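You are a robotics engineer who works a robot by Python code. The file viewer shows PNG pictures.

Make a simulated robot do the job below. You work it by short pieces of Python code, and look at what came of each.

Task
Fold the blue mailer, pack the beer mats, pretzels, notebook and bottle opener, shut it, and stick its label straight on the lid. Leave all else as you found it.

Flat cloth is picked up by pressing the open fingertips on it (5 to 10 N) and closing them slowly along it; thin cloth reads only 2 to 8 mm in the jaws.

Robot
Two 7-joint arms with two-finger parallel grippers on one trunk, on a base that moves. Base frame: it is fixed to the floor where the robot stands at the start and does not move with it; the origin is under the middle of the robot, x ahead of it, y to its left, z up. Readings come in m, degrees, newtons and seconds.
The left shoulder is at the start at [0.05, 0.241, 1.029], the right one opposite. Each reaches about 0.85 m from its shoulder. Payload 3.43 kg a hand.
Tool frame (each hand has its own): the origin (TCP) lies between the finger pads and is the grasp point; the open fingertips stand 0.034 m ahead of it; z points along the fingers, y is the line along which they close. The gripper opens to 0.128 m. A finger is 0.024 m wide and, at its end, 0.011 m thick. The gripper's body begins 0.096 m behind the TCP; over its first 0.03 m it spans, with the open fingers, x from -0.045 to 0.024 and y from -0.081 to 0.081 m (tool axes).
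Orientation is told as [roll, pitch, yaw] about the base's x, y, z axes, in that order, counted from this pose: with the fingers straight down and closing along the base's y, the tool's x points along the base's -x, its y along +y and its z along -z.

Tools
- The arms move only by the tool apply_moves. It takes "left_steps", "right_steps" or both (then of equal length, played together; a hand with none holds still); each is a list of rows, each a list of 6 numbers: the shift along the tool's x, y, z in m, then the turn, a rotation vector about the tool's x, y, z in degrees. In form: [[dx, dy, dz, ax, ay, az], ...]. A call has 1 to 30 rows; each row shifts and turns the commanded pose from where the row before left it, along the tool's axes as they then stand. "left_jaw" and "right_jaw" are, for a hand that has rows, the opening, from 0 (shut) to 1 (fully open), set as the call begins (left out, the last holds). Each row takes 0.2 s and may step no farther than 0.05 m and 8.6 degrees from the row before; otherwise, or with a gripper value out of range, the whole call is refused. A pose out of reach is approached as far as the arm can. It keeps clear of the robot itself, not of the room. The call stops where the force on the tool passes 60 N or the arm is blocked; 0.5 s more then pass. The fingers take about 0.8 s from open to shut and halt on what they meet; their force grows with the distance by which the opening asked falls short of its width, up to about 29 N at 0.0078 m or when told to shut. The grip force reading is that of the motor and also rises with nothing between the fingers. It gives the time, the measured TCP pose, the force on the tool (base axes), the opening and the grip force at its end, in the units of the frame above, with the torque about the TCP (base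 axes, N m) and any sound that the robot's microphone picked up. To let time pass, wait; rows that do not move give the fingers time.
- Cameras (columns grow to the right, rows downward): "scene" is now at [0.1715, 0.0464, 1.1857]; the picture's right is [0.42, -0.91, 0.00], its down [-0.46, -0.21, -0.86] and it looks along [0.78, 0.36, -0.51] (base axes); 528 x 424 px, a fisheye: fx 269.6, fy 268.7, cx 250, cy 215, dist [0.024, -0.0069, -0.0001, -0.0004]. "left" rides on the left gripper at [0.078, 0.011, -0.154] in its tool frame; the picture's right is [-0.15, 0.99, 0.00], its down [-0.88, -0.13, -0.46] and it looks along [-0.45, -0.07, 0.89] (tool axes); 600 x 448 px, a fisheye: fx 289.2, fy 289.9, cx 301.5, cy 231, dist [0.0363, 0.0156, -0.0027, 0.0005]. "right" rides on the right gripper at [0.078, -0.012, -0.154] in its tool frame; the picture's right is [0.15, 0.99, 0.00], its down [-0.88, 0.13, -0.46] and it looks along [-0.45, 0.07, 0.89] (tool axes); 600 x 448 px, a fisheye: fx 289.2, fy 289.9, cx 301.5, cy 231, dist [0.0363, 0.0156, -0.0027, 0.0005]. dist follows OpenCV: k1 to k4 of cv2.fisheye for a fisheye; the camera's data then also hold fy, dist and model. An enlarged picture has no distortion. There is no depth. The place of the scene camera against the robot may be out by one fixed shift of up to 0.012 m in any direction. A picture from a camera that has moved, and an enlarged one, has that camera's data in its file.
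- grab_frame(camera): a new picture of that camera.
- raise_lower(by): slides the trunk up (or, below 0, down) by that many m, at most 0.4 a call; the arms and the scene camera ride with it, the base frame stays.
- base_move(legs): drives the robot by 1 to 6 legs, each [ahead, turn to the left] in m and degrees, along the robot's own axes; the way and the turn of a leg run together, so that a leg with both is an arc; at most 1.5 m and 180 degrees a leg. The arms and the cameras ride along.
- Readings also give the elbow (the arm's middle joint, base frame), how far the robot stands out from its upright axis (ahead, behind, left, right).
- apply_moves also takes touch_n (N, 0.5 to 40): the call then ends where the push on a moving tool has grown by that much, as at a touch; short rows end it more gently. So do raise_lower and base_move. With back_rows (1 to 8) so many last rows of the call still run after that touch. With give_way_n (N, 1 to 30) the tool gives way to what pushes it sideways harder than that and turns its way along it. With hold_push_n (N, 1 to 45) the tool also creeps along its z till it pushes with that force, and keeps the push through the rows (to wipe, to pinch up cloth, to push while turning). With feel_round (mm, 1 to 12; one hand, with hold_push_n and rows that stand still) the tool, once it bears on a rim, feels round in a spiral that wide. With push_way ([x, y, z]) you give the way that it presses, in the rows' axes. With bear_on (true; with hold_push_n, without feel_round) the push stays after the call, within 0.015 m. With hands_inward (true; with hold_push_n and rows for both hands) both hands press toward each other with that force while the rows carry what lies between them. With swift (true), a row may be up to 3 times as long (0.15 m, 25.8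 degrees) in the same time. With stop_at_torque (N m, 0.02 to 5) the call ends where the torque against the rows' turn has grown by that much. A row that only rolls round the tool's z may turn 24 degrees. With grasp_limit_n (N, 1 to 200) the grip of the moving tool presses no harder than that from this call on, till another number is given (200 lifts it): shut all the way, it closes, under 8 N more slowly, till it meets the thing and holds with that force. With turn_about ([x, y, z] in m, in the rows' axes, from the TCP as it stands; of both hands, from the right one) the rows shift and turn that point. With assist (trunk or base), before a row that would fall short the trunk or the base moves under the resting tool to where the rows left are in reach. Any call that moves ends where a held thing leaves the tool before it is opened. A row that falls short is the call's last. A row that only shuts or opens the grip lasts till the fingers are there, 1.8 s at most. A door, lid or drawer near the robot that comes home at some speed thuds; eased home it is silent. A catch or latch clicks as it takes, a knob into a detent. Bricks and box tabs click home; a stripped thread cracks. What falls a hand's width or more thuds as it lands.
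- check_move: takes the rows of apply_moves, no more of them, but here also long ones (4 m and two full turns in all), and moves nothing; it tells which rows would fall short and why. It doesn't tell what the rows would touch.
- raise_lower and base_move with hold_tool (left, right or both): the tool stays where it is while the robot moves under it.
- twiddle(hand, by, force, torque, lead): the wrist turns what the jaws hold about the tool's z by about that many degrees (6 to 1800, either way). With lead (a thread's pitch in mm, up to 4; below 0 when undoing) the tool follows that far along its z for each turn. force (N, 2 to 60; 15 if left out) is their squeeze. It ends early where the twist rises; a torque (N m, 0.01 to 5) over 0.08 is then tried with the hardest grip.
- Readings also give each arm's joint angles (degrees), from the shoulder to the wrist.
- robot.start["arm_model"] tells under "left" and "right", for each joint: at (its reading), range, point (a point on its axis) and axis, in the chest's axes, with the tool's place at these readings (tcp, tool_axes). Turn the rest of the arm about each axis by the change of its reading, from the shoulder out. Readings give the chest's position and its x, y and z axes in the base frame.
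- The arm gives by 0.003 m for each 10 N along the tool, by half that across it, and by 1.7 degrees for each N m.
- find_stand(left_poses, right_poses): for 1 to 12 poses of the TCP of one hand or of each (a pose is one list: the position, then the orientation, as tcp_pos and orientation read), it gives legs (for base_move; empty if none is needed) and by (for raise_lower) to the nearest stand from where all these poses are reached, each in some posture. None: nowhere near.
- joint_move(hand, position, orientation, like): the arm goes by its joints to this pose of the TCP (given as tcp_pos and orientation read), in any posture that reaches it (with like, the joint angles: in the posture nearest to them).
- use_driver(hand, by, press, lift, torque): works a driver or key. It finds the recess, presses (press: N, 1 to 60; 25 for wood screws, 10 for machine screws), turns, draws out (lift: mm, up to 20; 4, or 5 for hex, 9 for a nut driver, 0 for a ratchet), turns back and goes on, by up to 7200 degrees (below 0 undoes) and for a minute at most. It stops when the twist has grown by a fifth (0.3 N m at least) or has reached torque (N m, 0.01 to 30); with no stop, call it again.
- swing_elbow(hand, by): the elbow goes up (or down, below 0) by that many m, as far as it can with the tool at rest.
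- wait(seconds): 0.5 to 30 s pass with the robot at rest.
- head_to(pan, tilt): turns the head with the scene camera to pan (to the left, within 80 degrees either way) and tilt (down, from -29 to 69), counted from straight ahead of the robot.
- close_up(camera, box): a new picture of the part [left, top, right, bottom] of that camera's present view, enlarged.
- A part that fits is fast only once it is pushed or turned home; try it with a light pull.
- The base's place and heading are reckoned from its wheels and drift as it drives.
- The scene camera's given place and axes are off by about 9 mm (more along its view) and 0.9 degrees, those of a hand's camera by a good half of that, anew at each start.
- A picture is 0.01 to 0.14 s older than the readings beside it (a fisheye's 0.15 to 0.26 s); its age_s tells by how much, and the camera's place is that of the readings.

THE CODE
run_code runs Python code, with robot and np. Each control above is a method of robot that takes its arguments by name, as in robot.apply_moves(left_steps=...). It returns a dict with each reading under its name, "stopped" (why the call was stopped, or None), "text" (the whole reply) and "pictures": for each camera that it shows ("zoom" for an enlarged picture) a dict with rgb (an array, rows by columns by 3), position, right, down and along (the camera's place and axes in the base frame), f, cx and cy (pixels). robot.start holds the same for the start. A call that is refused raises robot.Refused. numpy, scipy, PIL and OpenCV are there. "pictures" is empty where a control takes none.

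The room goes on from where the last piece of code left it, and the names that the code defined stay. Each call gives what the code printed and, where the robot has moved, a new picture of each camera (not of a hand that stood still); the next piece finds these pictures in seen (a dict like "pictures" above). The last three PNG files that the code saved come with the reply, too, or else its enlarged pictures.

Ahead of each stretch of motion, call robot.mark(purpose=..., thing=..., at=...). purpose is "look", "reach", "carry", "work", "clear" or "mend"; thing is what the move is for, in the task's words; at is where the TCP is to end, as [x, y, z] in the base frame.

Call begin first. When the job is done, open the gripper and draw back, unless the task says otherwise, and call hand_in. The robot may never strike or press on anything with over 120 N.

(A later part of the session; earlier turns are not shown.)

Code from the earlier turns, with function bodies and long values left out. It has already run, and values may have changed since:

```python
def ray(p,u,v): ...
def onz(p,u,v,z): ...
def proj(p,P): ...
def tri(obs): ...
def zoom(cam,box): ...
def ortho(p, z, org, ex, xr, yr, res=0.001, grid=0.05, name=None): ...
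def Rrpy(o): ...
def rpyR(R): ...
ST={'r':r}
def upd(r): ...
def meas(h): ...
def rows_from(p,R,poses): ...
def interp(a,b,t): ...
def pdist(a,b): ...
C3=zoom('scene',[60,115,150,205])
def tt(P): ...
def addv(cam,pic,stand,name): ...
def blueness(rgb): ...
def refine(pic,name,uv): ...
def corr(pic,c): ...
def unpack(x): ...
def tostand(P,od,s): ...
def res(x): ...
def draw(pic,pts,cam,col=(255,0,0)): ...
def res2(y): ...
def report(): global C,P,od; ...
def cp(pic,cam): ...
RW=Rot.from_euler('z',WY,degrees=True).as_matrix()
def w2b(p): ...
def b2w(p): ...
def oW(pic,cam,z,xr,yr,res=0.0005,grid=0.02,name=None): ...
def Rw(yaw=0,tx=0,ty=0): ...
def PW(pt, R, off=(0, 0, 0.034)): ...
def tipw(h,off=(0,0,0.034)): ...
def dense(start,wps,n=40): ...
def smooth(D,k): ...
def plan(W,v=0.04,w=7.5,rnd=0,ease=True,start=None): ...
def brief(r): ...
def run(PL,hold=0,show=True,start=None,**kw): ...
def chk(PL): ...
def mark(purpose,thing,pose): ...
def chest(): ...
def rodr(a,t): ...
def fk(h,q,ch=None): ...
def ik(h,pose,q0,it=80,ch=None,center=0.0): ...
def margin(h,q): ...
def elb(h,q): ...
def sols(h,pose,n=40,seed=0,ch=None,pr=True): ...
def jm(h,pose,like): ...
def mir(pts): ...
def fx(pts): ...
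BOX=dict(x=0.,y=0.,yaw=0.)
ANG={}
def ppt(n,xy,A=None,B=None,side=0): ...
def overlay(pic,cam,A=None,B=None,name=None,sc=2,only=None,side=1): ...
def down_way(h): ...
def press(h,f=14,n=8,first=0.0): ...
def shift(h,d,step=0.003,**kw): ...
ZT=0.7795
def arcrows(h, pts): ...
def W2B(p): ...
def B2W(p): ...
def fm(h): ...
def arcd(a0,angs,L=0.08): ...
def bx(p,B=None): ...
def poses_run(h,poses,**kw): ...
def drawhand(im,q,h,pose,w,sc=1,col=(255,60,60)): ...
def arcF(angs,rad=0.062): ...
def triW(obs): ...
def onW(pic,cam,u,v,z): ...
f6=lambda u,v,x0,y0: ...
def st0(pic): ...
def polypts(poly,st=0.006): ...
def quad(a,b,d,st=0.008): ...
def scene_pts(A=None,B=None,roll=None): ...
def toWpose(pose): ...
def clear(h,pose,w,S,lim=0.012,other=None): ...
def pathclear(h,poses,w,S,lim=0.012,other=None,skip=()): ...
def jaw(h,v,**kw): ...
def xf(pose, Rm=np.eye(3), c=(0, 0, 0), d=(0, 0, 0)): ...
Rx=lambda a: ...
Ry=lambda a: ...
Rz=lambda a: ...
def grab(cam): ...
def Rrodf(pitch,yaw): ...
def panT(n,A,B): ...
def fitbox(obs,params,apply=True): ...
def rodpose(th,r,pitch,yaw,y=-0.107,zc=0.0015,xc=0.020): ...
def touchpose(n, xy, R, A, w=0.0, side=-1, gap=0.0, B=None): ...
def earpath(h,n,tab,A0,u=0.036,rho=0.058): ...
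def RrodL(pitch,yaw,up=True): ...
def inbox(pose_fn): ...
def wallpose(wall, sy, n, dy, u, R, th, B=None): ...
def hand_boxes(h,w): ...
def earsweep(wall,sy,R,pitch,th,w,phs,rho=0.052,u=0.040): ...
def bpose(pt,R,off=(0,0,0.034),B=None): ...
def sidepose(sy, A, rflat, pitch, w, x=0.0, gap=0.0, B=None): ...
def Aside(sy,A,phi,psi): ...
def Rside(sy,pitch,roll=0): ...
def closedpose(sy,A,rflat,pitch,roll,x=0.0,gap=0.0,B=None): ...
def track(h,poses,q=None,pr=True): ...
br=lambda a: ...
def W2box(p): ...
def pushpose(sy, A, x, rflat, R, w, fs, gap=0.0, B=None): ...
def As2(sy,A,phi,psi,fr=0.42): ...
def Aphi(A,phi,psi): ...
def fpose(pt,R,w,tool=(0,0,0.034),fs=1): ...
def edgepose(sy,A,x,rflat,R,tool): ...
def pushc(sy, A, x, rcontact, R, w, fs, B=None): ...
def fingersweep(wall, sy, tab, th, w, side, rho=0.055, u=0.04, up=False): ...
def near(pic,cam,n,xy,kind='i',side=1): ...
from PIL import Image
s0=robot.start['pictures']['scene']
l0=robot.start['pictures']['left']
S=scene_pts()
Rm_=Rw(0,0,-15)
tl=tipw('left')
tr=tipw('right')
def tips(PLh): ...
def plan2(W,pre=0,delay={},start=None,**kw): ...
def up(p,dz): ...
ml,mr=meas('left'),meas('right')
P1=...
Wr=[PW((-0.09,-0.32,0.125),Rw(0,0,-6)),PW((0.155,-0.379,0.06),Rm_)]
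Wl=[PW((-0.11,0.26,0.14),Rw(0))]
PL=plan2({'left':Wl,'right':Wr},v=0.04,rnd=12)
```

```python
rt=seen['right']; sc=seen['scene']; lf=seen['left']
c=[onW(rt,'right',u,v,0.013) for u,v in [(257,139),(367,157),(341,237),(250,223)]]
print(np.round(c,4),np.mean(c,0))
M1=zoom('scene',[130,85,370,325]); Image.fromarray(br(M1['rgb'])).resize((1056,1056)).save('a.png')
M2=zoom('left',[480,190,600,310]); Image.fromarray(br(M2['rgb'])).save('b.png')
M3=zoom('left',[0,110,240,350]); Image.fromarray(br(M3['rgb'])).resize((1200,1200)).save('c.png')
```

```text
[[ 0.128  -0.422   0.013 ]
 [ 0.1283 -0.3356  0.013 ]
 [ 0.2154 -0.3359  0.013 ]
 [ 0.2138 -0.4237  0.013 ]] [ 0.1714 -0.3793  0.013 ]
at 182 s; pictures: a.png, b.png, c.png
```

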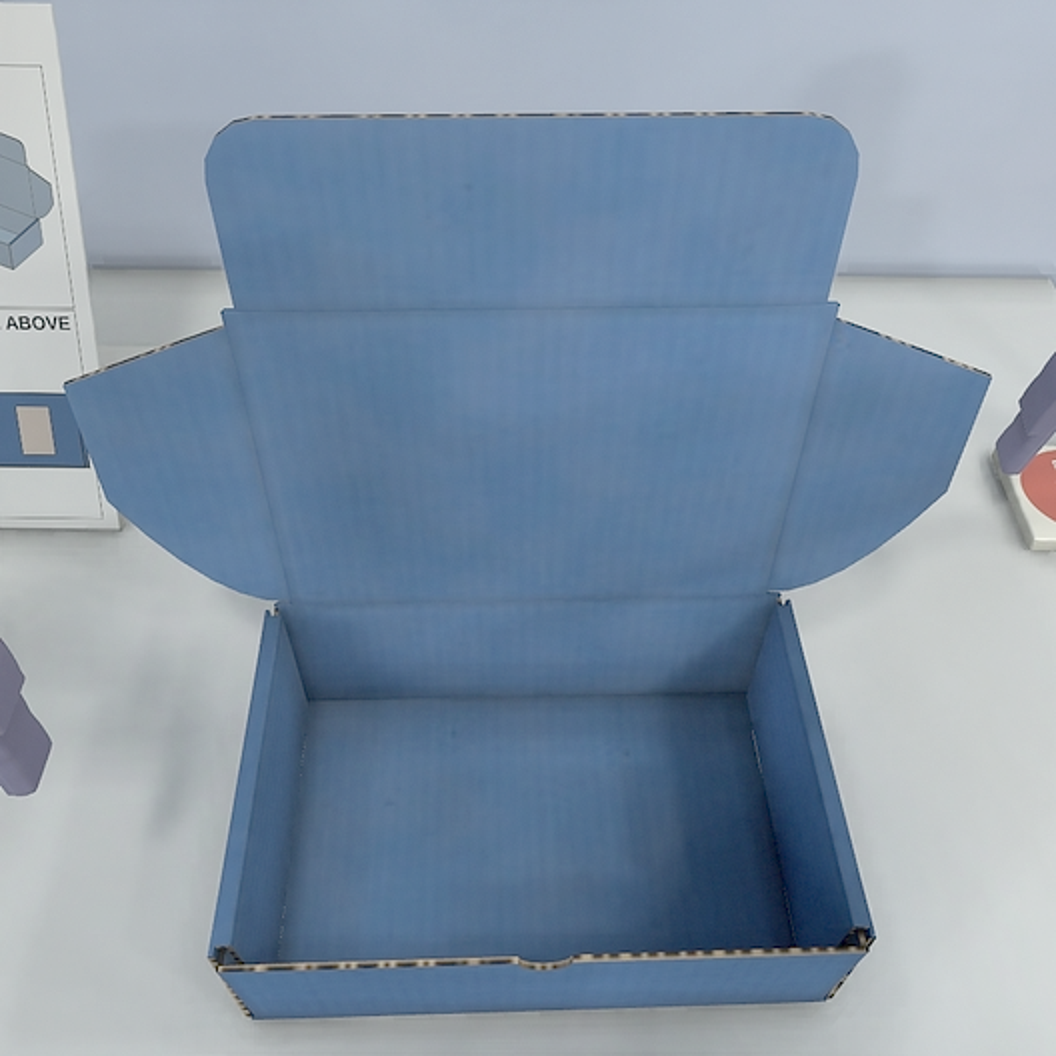

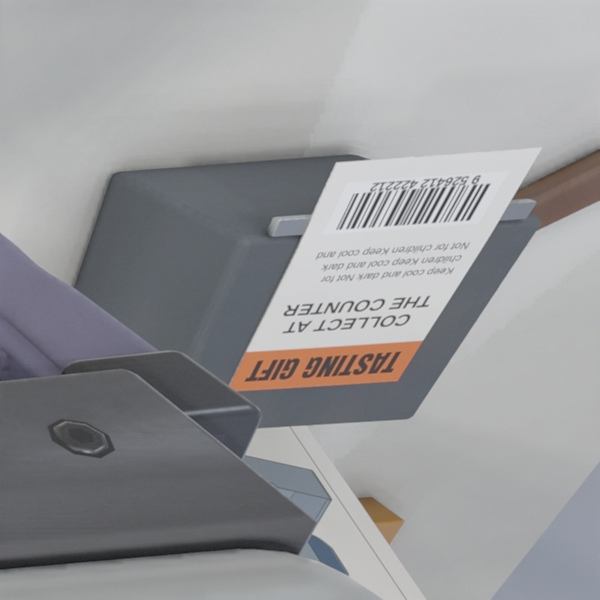

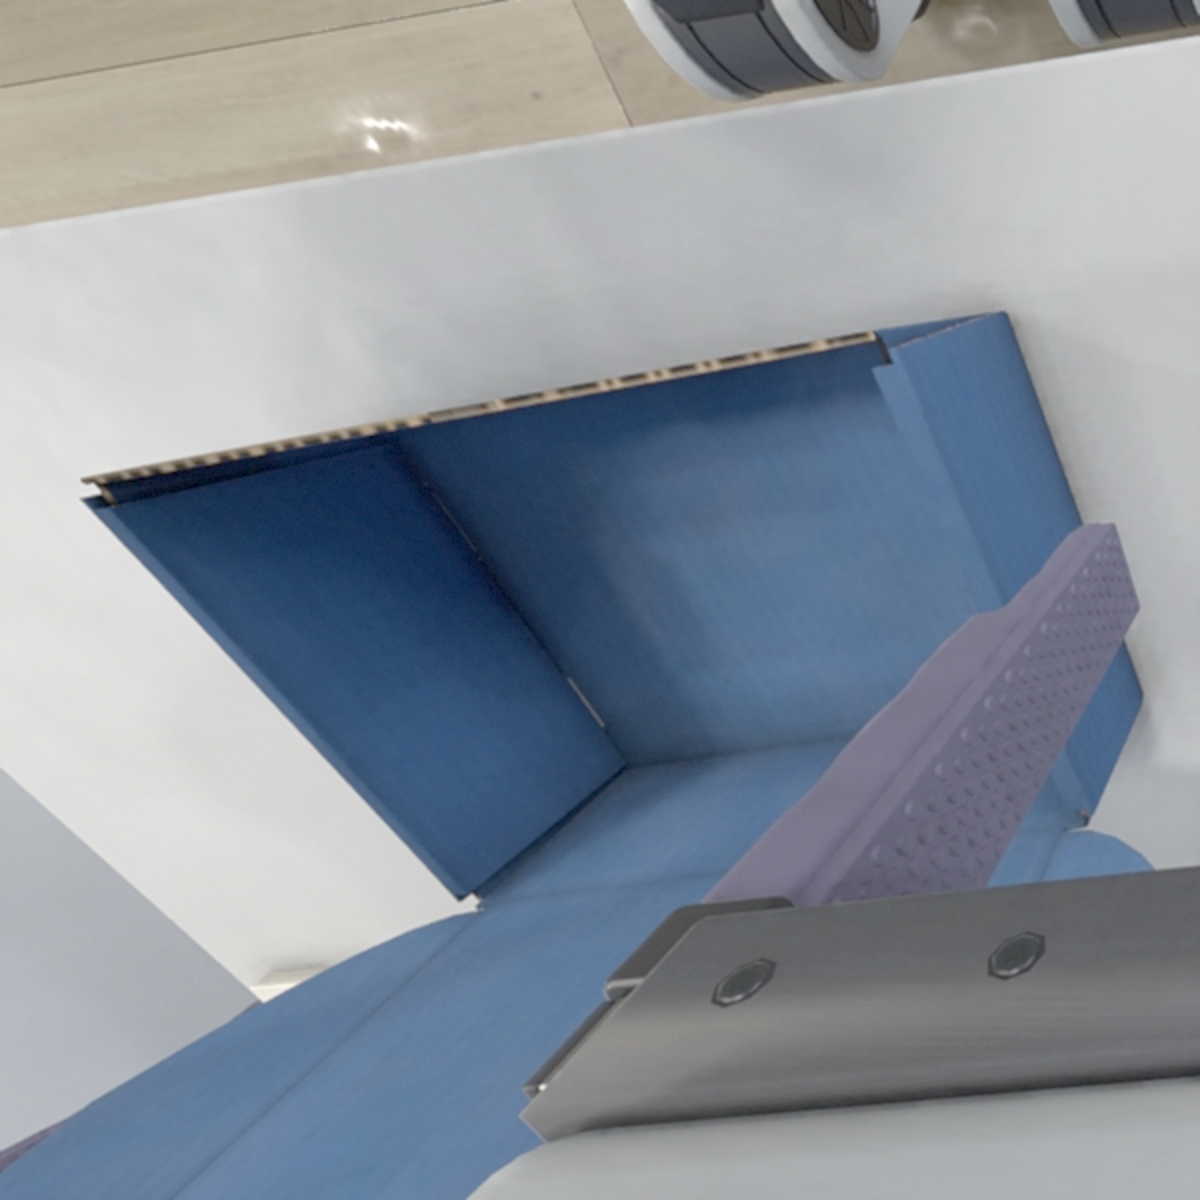

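```python
print(ppt('base',(0,0)),ppt('lid',(0.336,0.1225)),ppt('lid',(0.336,0.1225),side=1))
print(W2B((0,0,0)),w2b((0,0,0)))
print(proj(cp(M1,'scene'),W2B(ppt('lid',(0.336,0.1225)))))
import dis
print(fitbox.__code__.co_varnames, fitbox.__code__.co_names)
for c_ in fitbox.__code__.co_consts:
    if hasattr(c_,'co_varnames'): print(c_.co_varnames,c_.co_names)
overlay(M1,'scene',name='a.png')
```

```text
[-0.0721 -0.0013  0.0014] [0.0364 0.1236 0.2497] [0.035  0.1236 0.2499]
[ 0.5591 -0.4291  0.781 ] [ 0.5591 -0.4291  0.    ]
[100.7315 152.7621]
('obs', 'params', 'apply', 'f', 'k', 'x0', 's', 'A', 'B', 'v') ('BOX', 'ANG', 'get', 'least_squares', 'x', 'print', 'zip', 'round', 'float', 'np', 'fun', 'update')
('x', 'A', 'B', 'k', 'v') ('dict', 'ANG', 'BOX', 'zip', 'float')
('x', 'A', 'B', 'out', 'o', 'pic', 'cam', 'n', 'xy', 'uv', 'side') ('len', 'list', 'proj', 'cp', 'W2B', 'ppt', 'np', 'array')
at 182 s; pictures: a.png
```

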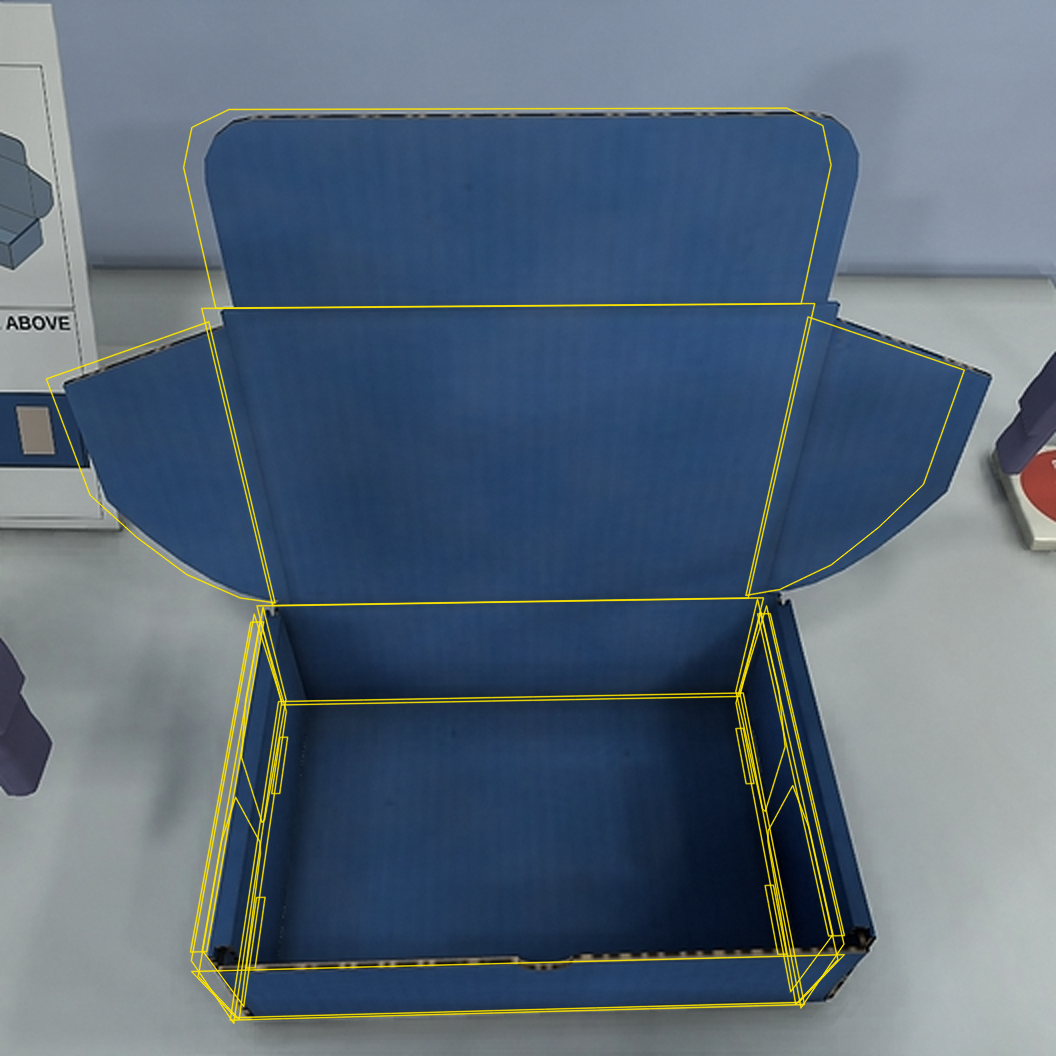

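```python
obs=[(M1,'scene','lid',(0.336,0.1225),(222/2,309/2),1),(M1,'scene','lid',(0.336,-0.1225),(839/2,302/2),1),
(M1,'scene','dL',(0.304,0.1935),(65/2,384/2),1),(M1,'scene','dR',(0.304,-0.1935),(991/2,377/2),1),
(M1,'scene','F',(-0.1662,0.1305),(219/2,969/2),0),(M1,'scene','F',(-0.1662,-0.1305),(868/2,950/2),0),
(M1,'scene','F',(-0.0865,0.1305),(252/2,1018/2),-1),(M1,'scene','F',(-0.0865,-0.1305),(828/2,999/2),-1),
(M3,'left','F',(-0.1662,0.1305),(876/2,336/2),0),(M3,'left','F',(-0.1662,-0.1305),(85/2,481/2),0)]
fitbox(obs,['x','y','yaw','F','B'])
overlay(M1,'scene',name='a.png'); overlay(M3,'left',name='b.png')
print(BOX,ANG)
```

```text
{'x': -0.0692, 'y': -0.0108, 'yaw': 1.4035, 'F': 85.5621, 'B': 85.8202} res [ 0.2  1.7  0.   2.4  0.2 -0.8 -1.9 -2.5 -1.6 -0.9 -0.9 -0.5  2.  -0.3 -4.8  1.  -1.1  0.9 -3.7  1.2]
{'x': -0.0692486148710341, 'y': -0.010834014612230713, 'yaw': 1.4034535710059974, 'roll': 0.0, 'pitch': 0.0, 'z': 0.0} {'F': 85.56210849381131, 'eFL': 90, 'eFR': 90, 'B': 85.82018508329686, 'oR': 90, 'dR': 0, 'lid': 0, 'eBR': 90, 'eBL': 90, 'tR': 90, 'iR': 90, 'oL': 90, 'tL': 90, 'iL': 90}
at 182 s; pictures: a.png, b.png
```

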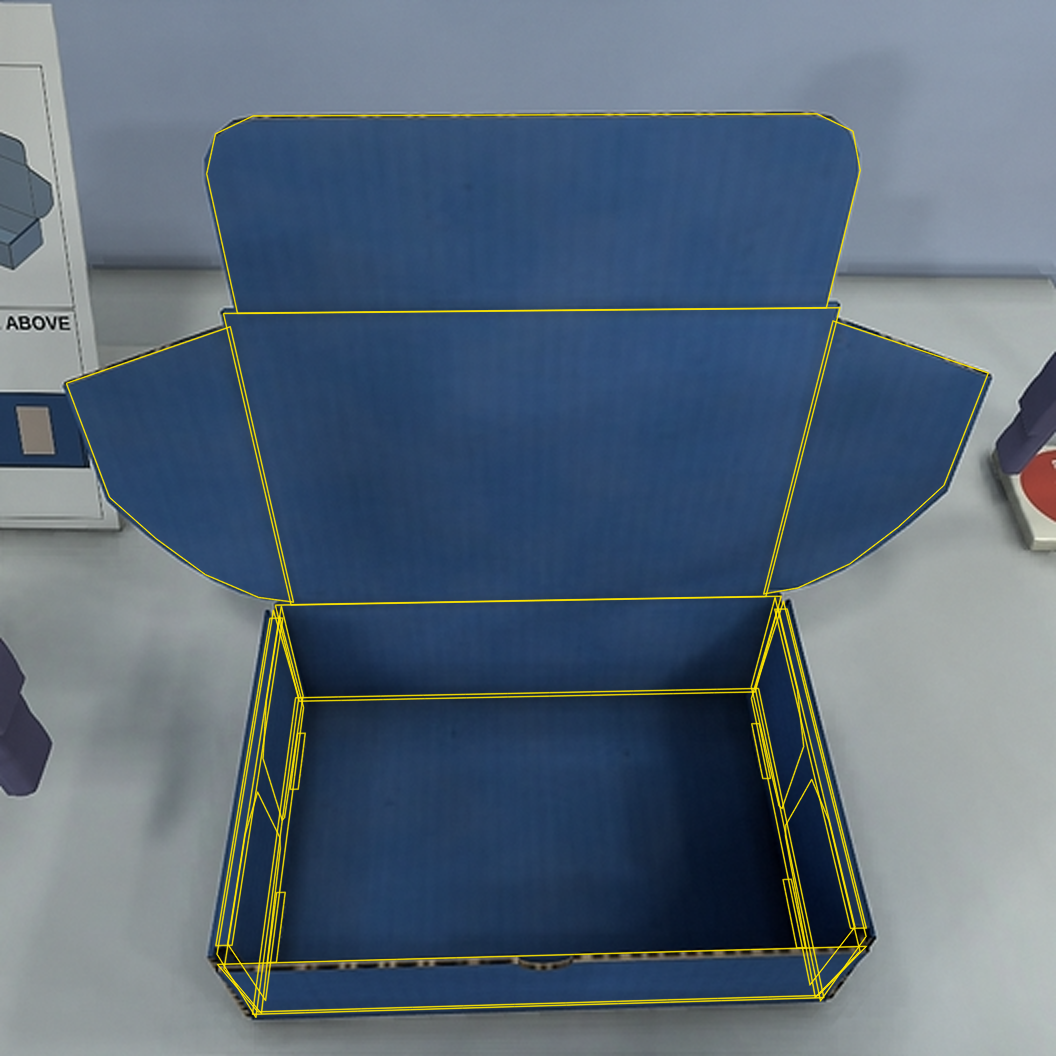

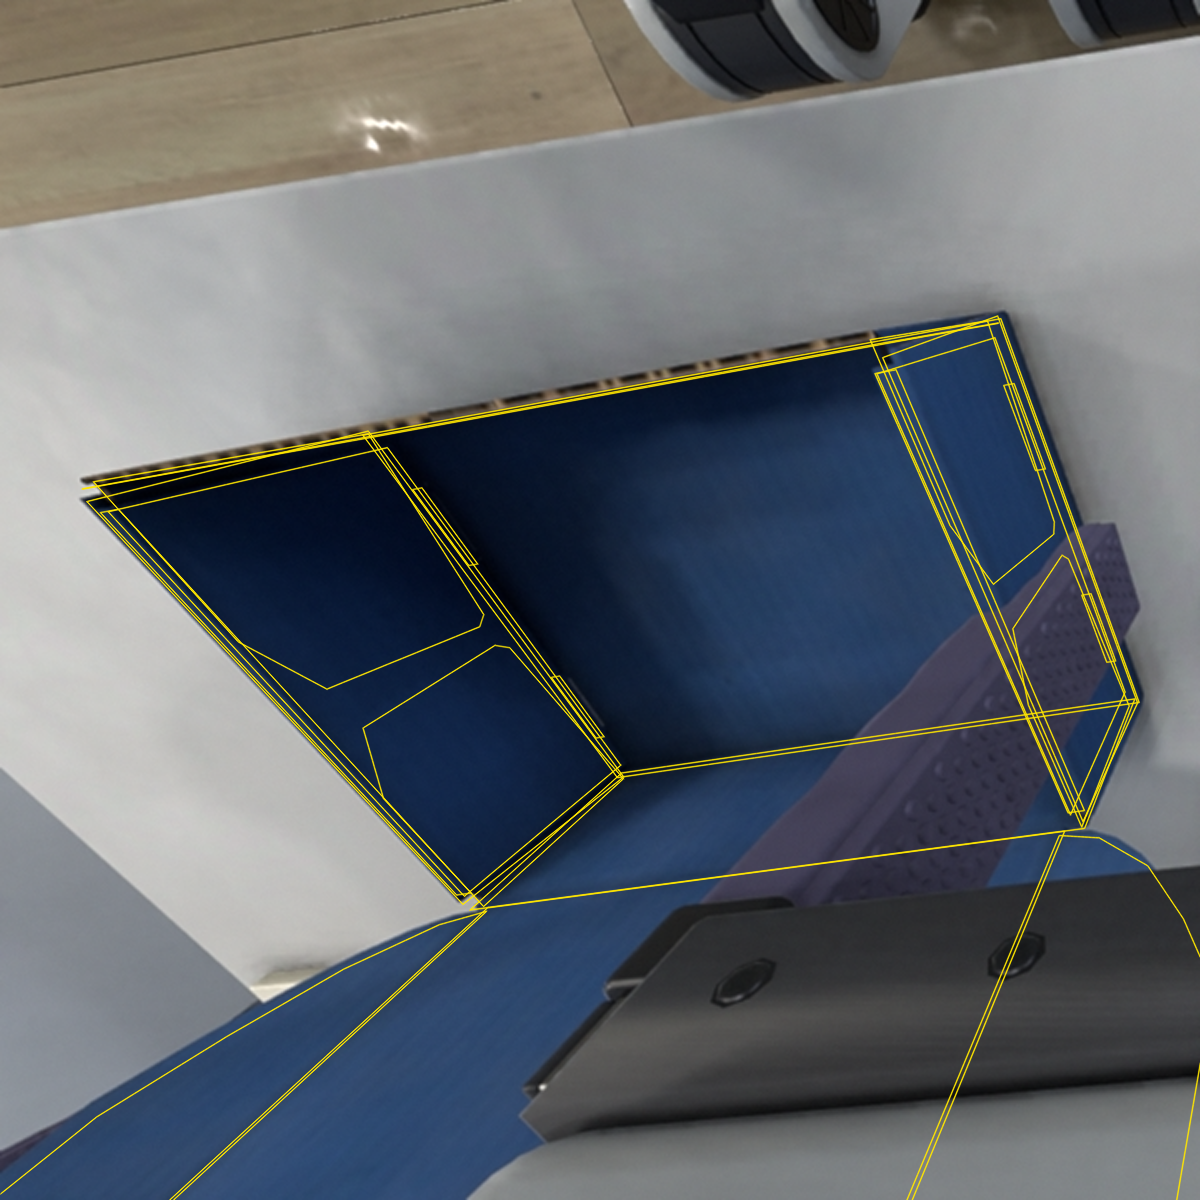

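```python
G=PW((0.171,-0.3793,0.0052),Rm_)
PL=plan({'right':[G]},v=0.02)
mark('reach','beer mats',G)
r=run(PL,right_jaw=0.85)
print(tipw('right'))
```

```text
t=182.9 stopped=None
 left tip [-0.1094  0.2557  0.1425] z-axis [ 0. -0. -1.] F [ 0.   0.9 -0.4] w 0.1280 grip 0.1 q [79.3, 65.5, -71.8, 127.8, 91.7, -99.4, 62.3]
 right tip [ 0.1698 -0.3805  0.0068] z-axis [ 0.26 -0.   -0.97] F [0.4 0.6 0.2] w 0.1086 grip 0.1 q [80.8, 43.0, -96.4, 60.3, -94.6, 61.3, -161.1]
  | right joints allow a turn about the tool's z of: [330.0, -10.0]
[ 0.1698 -0.3805  0.0068]
at 183 s; pictures: scene, right
```

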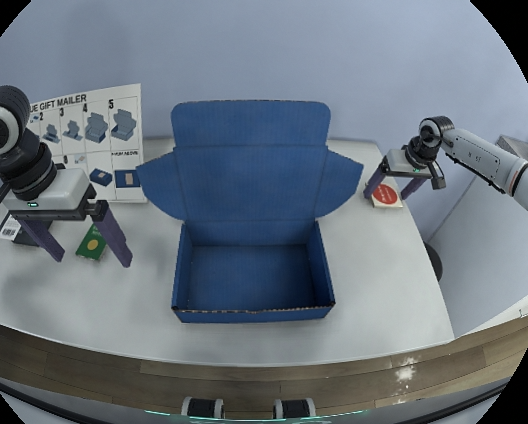

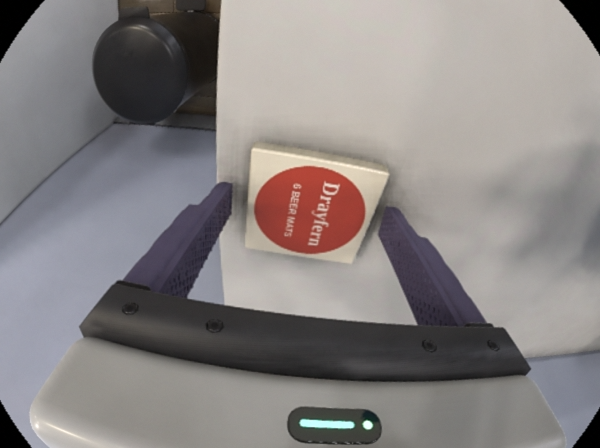

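```python
G=PW((0.1705,-0.3798,0.0045),Rm_)
mark('reach','beer mats',G)
r=run({'right':[G]*4},right_jaw=0.0,grasp_limit_n=20)
print(tipw('right'))
```

```text
t=184.8 stopped=None
 left tip [-0.1095  0.2557  0.1425] z-axis [ 0. -0. -1.] F [ 0.2  0.2 -0.2] w 0.1280 grip 0.1 q [79.3, 65.5, -71.8, 127.8, 91.7, -99.4, 62.3]
 right tip [ 0.1711 -0.3808  0.0043] z-axis [ 0.26  0.   -0.97] F [ 0.2 -0.6  0.2] w 0.0885 grip 16.3 q [80.5, 42.6, -96.3, 59.5, -94.4, 61.1, -161.8]
  | right joints allow a turn about the tool's z of: [330.0, -10.0]
[ 0.1711 -0.3808  0.0043]
at 185 s; pictures: scene, right
```

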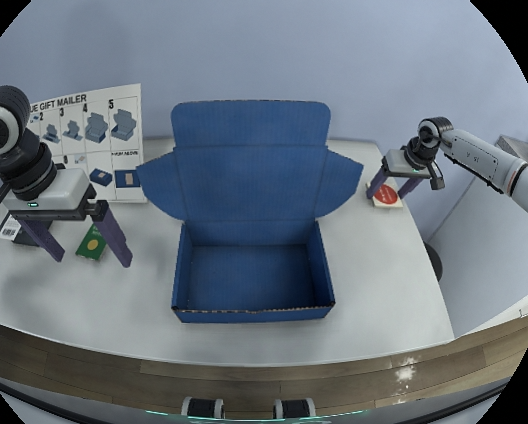

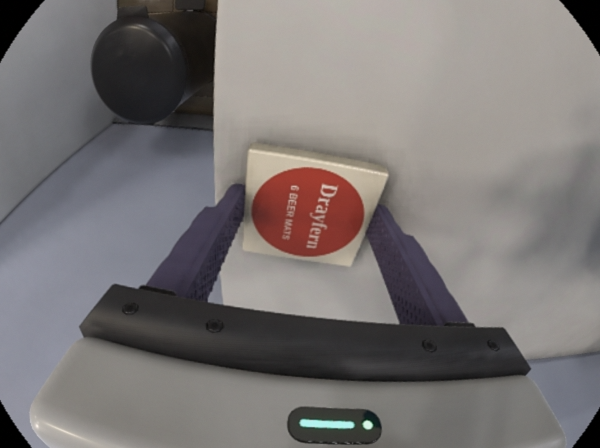

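```python
S=scene_pts()
Rp=Rw(BOX['yaw'],0,-15)
e=bx((0.012,-0.045,0)); print(e)
Wr=[PW((0.165,-0.38,0.05),Rm_),PW((-0.055,-0.335,0.125),Rm_),PW((e[0]-0.003,e[1],0.13),Rp),PW((e[0],e[1],0.016),Rp)]
PL=plan({'right':Wr},v=0.04,rnd=14)
chk(PL); pathclear('right',PL['right'],0.0885,S,lim=0.02); print(tips(PL['right']))
```

```text
[-0.0562 -0.0555  0.    ]
17 rows: every row is in reach
right clearance: {'mats': (0.0076, 'tip+', 0), 'tR': (0.0186, 'finger-', 15), 'iR': (0.0185, 'finger-', 15), 'base': (0.0101, 'tip+', 16), 'table': (0.0125, 'tip+', 16)}
[[0.169, -0.38, 0.023], [0.147, -0.376, 0.052], [0.112, -0.369, 0.068], [0.076, -0.362, 0.08], [0.04, -0.354, 0.093], [0.004, -0.345, 0.105], [-0.026, -0.325, 0.115], [-0.046, -0.293, 0.123], [-0.055, -0.255, 0.126], [-0.057, -0.217, 0.127], [-0.057, -0.178, 0.128], [-0.058, -0.139, 0.128], [-0.058, -0.101, 0.125], [-0.058, -0.065, 0.11], [-0.058, -0.056, 0.074], [-0.057, -0.056, 0.035], [-0.056, -0.056, 0.016]]
at 185 s; pictures: scene
```

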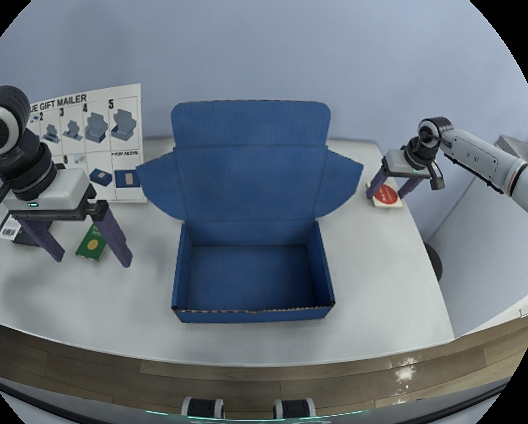

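```python
E=PW((e[0],e[1],0.0072),Rp)
mark('carry','beer mats',E)
r=run(PL)
r=run(plan({'right':[E]},v=0.004),touch_n=3)
print(tipw('right'))
```

```text
t=188.6 stopped=None
 left tip [-0.1094  0.2556  0.1425] z-axis [ 0. -0. -1.] F [ 0.3  0.  -0.2] w 0.1280 grip 0.0 q [79.5, 65.5, -71.6, 127.7, 91.9, -99.6, 62.3]
 right tip [-0.0575 -0.0587  0.0164] z-axis [ 0.25 -0.   -0.97] F [-0.2  0.2 -1.2] w 0.0885 grip 15.9 q [84.5, 22.4, -104.5, 114.6, -116.7, 78.7, -84.8]
  | right joints allow a turn about the tool's z of: [290.0, -100.0]
t=190.3 stopped=stopped in row 4 (right hand): the force on the tool changed by as much as was asked; the commanded pose now lies on the row's line, as far along as the tool got
 left tip [-0.1094  0.2557  0.1425] z-axis [ 0. -0. -1.] F [ 0.1 -0.2  0.3] w 0.1280 grip 0.0 q [79.5, 65.5, -71.6, 127.7, 91.9, -99.6, 62.3]
 right tip [-0.0564 -0.0542  0.0091] z-axis [ 0.26 -0.   -0.96] F [-0.2  0.   0.6] w 0.0885 grip 15.9 q [83.6, 21.5, -105.2, 113.7, -118.2, 78.0, -84.6]
  | right joints allow a turn about the tool's z of: [290.0, -100.0]
  | stopped in row 4 (right hand): the force on the tool changed by as much as was asked; the commanded pose now lies on the row's line, as far along as the tool got
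[-0.0564 -0.0542  0.0091]
at 190 s; pictures: scene, right
```

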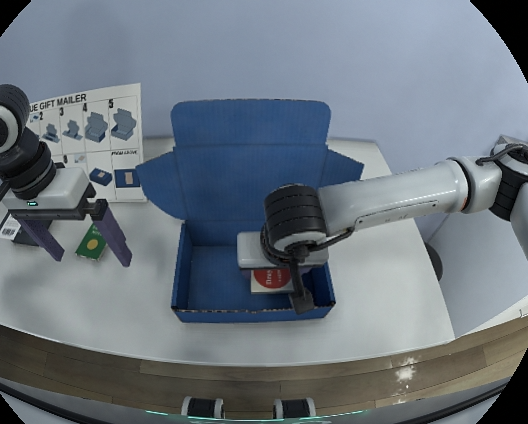

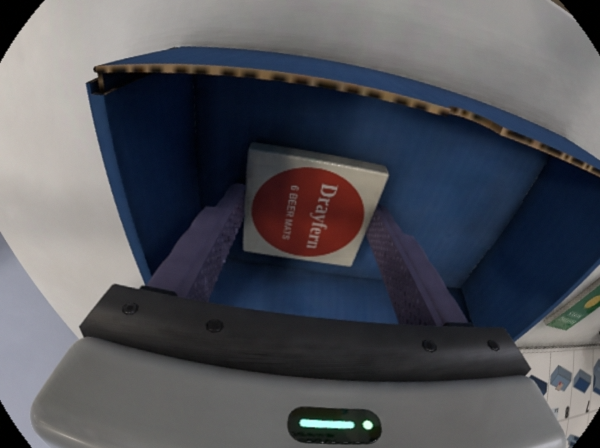

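```python
m=meas('right')
Wr=[PW((-0.075,-0.056,0.11),Rp),PW((-0.10,-0.14,0.145),Rw(0,0,-5))]
PL=plan2({'right':Wr},pre=3,v=0.04,rnd=10)
mark('clear','beer mats',Wr[-1])
r=run(PL,right_jaw=0.77,grasp_limit_n=200)
print('label far-right', triW([(M2,'left',228,385),(C3,'scene',1255-1056,377)]))
print('label far-left', triW([(M2,'left',399,382),(C3,'scene',1110-1056,383)]))
print('label near-right', triW([(M2,'left',335,162),(C3,'scene',1143-1056,498)]))
print('pretzel', triW([(M2,'left',405,520),(C3,'scene',1076-1056,337)]))
for u,v in [(505,405),(562,410),(587,412),(624,364),(633,358),(660,346),(645,377),(624,372)]: print(u,v,onW(s0,'scene',u/2,v/2,0.01))
for u,v,z in [(1076,337,0.03),(1090,358,0),(1137,287,0.03),(1147,335,0.03)]: print(onW(C3,'scene',u-1056,v,z))
```

```text
t=193.0 stopped=None
 left tip [-0.1095  0.2558  0.1424] z-axis [ 0. -0. -1.] F [ 0.6  0.1 -0.4] w 0.1280 grip 0.1 q [79.5, 65.5, -71.6, 127.7, 91.9, -99.6, 62.3]
 right tip [-0.1034 -0.1385  0.1442] z-axis [ 0.09  0.01 -1.  ] F [ 0.4 -0.2  0. ] w 0.0987 grip 0.1 q [96.0, 41.0, -89.8, 126.1, -89.0, 89.7, -95.6]
  | right joints allow a turn about the tool's z of: [260.0, -70.0]
label far-right (array([0.076 , 0.5685, 0.0696]), np.float64(7.3))
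label far-left (array([0.0934, 0.6578, 0.0618]), np.float64(5.7))
label near-right (array([-0.0341,  0.5795,  0.065 ]), np.float64(8.8))
pretzel (array([0.2806, 0.7988, 0.0026]), np.float64(2.5))
505 405 [-0.0102  0.8176  0.01  ]
562 410 [0.0405 0.7471 0.01  ]
587 412 [0.0632 0.7169 0.01  ]
624 364 [0.2636 0.7807 0.01  ]
633 358 [0.3018 0.785  0.01  ]
660 346 [0.4017 0.7821 0.01  ]
645 377 [0.2434 0.7231 0.01  ]
624 372 [0.2327 0.7607 0.01  ]
[0.2256 0.759  0.03  ]
[0.2529 0.7778 0.    ]
[0.3049 0.7569 0.03  ]
[0.2235 0.7129 0.03  ]
at 193 s; pictures: scene, right
```

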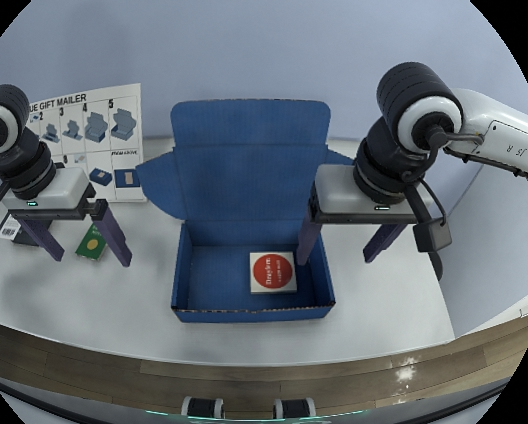

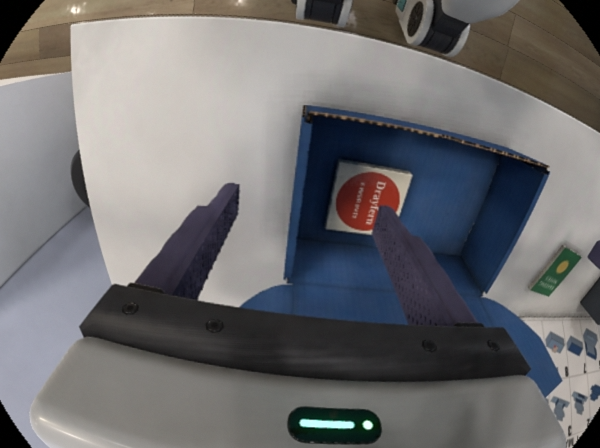

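```python
for u,v in [(100,392),(150,376),(190,358),(40,415),(20,500),(255,402)]: print(u,v,onW(s0,'scene',u/2,v/2,0.03))
print('left cam bottle',onW(l0,'left',1180/2,570/2,0.05))
# bottle top height
from scipy.optimize import brentq
for (u0,v0),(u1,v1) in [((100,388),(75,284)),((150,372),(131,276))]:
    b=onW(s0,'scene',u0/2,v0/2,0.03)
    print([ (z,np.round(proj(cp(s0,'scene'),W2B((b[0],b[1],z)))*2).tolist()) for z in (0.2,0.23,0.26)],(u1,v1))
print(ST['r']['stands out'],ST['r']['left_elbow'],b2w(ST['r']['left_elbow']),b2w(ST['r']['right_elbow']))
print(ST['r']['robot x, y, heading'],b2w(ST['r']['chest position']))
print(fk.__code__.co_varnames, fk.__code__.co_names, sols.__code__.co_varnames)
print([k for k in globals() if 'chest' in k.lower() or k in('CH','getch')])
```

```text
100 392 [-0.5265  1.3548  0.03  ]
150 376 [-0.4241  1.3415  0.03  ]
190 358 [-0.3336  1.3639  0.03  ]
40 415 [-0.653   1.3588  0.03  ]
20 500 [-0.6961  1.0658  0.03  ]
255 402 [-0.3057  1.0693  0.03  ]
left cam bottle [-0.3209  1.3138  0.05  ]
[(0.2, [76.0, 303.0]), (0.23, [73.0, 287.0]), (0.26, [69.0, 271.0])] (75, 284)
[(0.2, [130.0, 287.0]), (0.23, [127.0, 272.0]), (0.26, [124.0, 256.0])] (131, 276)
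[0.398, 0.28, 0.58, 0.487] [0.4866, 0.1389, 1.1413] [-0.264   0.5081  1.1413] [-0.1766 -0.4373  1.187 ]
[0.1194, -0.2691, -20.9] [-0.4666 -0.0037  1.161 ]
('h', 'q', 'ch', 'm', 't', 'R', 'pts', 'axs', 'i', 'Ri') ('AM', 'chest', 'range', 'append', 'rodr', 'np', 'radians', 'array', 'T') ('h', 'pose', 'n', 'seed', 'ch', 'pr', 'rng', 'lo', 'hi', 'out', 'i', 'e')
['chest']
at 193 s; pictures: none, as the robot has not moved
```

```python
c0=chest(); print(c0)
def mkch(x,y,hd,dz=0):
    p=w2b((x,y,0)); p[2]=c0[0][2]+dz
    return (p,RW@Rz(hd))
print(mkch(-0.466,-0.004,-0.7))
def Rlean(yaw,az,tilt):
    # hand with closing yaw; top leaning by tilt toward azimuth az (deg, W)
    ax=np.array([-np.sin(np.radians(az)),np.cos(np.radians(az)),0.])
    from scipy.spatial.transform import Rotation as Rot
    return RW@Rot.from_rotvec(ax*np.radians(tilt)).as_matrix()@RW.T@Rw(yaw)
ql=ST['r']['left_joint angles']; qr=ST['r']['right_joint angles']
for y,dz in ((0.55,0),(0.6,0),(0.6,-0.06)):
    ch=mkch(-0.425,y,0,dz)
    for nm,h,P in [('pre30','left',PW((0.30,0.745,0.008),Rw(0,0,-30))),('pre35yaw-15','left',PW((0.30,0.745,0.008),Rlean(-15,165,35))),('op','right',PW((0.015,0.785,0.003),Rw(-54))),('op2','right',PW((0.015,0.785,0.003),Rw(126)))]:
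        print(y,dz,nm); sols(h,P,n=10,ch=ch)
```

```text
(array([ 0.1199, -0.2716,  1.161 ]), array([[ 0.9339,  0.3576,  0.    ],
       [-0.3576,  0.9339,  0.0001],
       [ 0.    , -0.0001,  1.    ]]))
(array([ 0.1204, -0.2721,  1.161 ]), array([[ 0.9343,  0.3564,  0.    ],
       [-0.3564,  0.9343,  0.    ],
       [ 0.    ,  0.    ,  1.    ]]))
0.55 0 pre30
left [  80.   22. -101.   55. -111.   50. -136.] margin 36 elbow [-0.12  0.33  0.33]
left [  96.  -23.  141.   55. -109.  -29.  -32.] margin 0 elbow [-0.12  0.12  0.4 ]
0.55 0 pre35yaw-15
left [ 70.  29. -82.  61.  62. -47.  23.] margin 52 elbow [-0.15  0.37  0.29]
left [  80.   29. -103.   61. -106.   38. -152.] margin 20 elbow [-0.13  0.36  0.33]
left [ 94. -23. 134.  61. -77. -36. -72.] margin 0 elbow [-0.12  0.12  0.39]
left [  45.    6.  -11.   61. -163.   69.  172.] margin 0 elbow [-0.18  0.26  0.18]
0.55 0 op
0.55 0 op2
0.6 0 pre30
left [  80.   15. -101.   52. -112.   51. -132.] margin 38 elbow [-0.11  0.3   0.33]
0.6 0 pre35yaw-15
left [ 70.  23. -83.  59.  59. -48.  29.] margin 46 elbow [-0.14  0.34  0.29]
left [  81.   23. -104.   59. -109.   40. -145.] margin 27 elbow [-0.12  0.33  0.33]
left [ 98. -23. 147.  59. -90. -27. -65.] margin 0 elbow [-0.13  0.12  0.4 ]
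0.6 0 op
0.6 0 op2
0.6 -0.06 pre30
left [  86.   18. -100.   57. -109.   57. -132.] margin 40 elbow [-0.11  0.31  0.36]
0.6 -0.06 pre35yaw-15
left [ 77.  26. -84.  65.  62. -54.  30.] margin 49 elbow [-0.13  0.35  0.32]
left [  86.   25. -101.   65. -107.   46. -146.] margin 26 elbow [-0.12  0.35  0.36]
0.6 -0.06 op
0.6 -0.06 op2
at 193 s; pictures: none, as the robot has not moved
```

```python
def simlegs(p,legs):
    x,y,h=p; out=[]
    for d,t in legs:
        for i in range(50):
            hh=np.radians(h+t*(i+.5)/50); x+=d/50*np.cos(hh); y+=d/50*np.sin(hh)
        h+=t; out.append((round(x,3),round(y,3),round(h,1)))
    return out
def standW():
    x,y,h=ST['r']['robot x, y, heading']; p=b2w((x,y,0)); return (p[0],p[1],h+20.18)
legs=[[-0.16,40],[0.10,50],[0.40,0],[0.10,-44]]
print(standW(),simlegs(standW(),legs))
robot.mark(purpose='reach',thing='pretzels and bottle opener',at=[float(v) for v in w2b((0.015,0.785,ZT+0.04))])
r=robot.base_move(legs=legs); upd(r); brief(r); print(standW())
```

```text
(np.float64(-0.467943648945223), np.float64(-0.0015362662987136837), -0.7199999999999989) [(np.float64(-0.616), np.float64(-0.053), 39.3), (np.float64(-0.574), np.float64(0.034), 89.3), (np.float64(-0.569), np.float64(0.434), 89.3), (np.float64(-0.531), np.float64(0.524), 45.3)]
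t=201.9 stopped=None
 left tip [-0.4766  0.9698  0.1402] z-axis [ 0.  0. -1.] F [-0.2  0.5 -0.9] w 0.1280 grip 0.0 q [79.4, 65.4, -71.5, 127.7, 91.8, -99.7, 62.4]
 right tip [-0.1865  0.7012  0.1431] z-axis [ 0.06  0.07 -1.  ] F [-0.   0.3 -0.4] w 0.0987 grip 0.2 q [95.9, 40.8, -89.8, 125.9, -88.9, 89.9, -95.6]
(np.float64(-0.5331675097625473), np.float64(0.5327627679321955), 45.28)
at 202 s; pictures: scene, right, left
```

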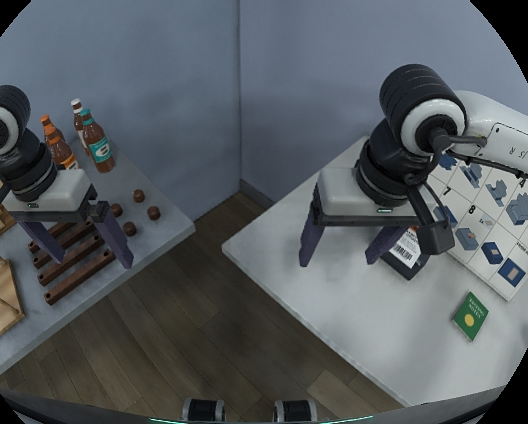

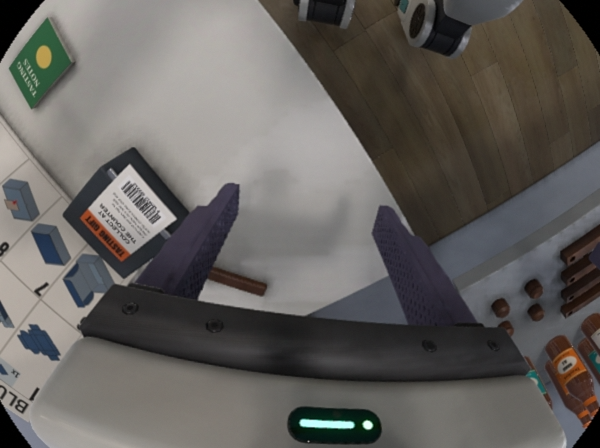

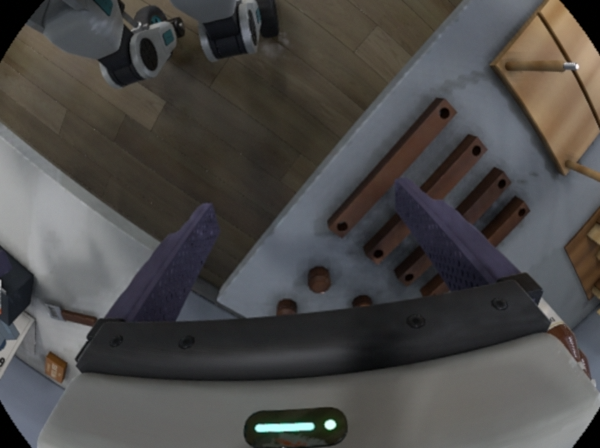

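```python
N1=zoom('right',[55,135,295,375]); N2=zoom('left',[0,265,130,395]); N3=zoom('right',[0,10,110,120])
N4=zoom('scene',[400,190,528,350])
Image.fromarray(br(N1['rgb'])).resize((1200,1200)).save('a.png')
Image.fromarray(br(N2['rgb'])).resize((1200,1200)).save('b.png')
Image.fromarray(br(N3['rgb'])).save('c.png')
```

```text
at 202 s; pictures: a.png, b.png, c.png
```

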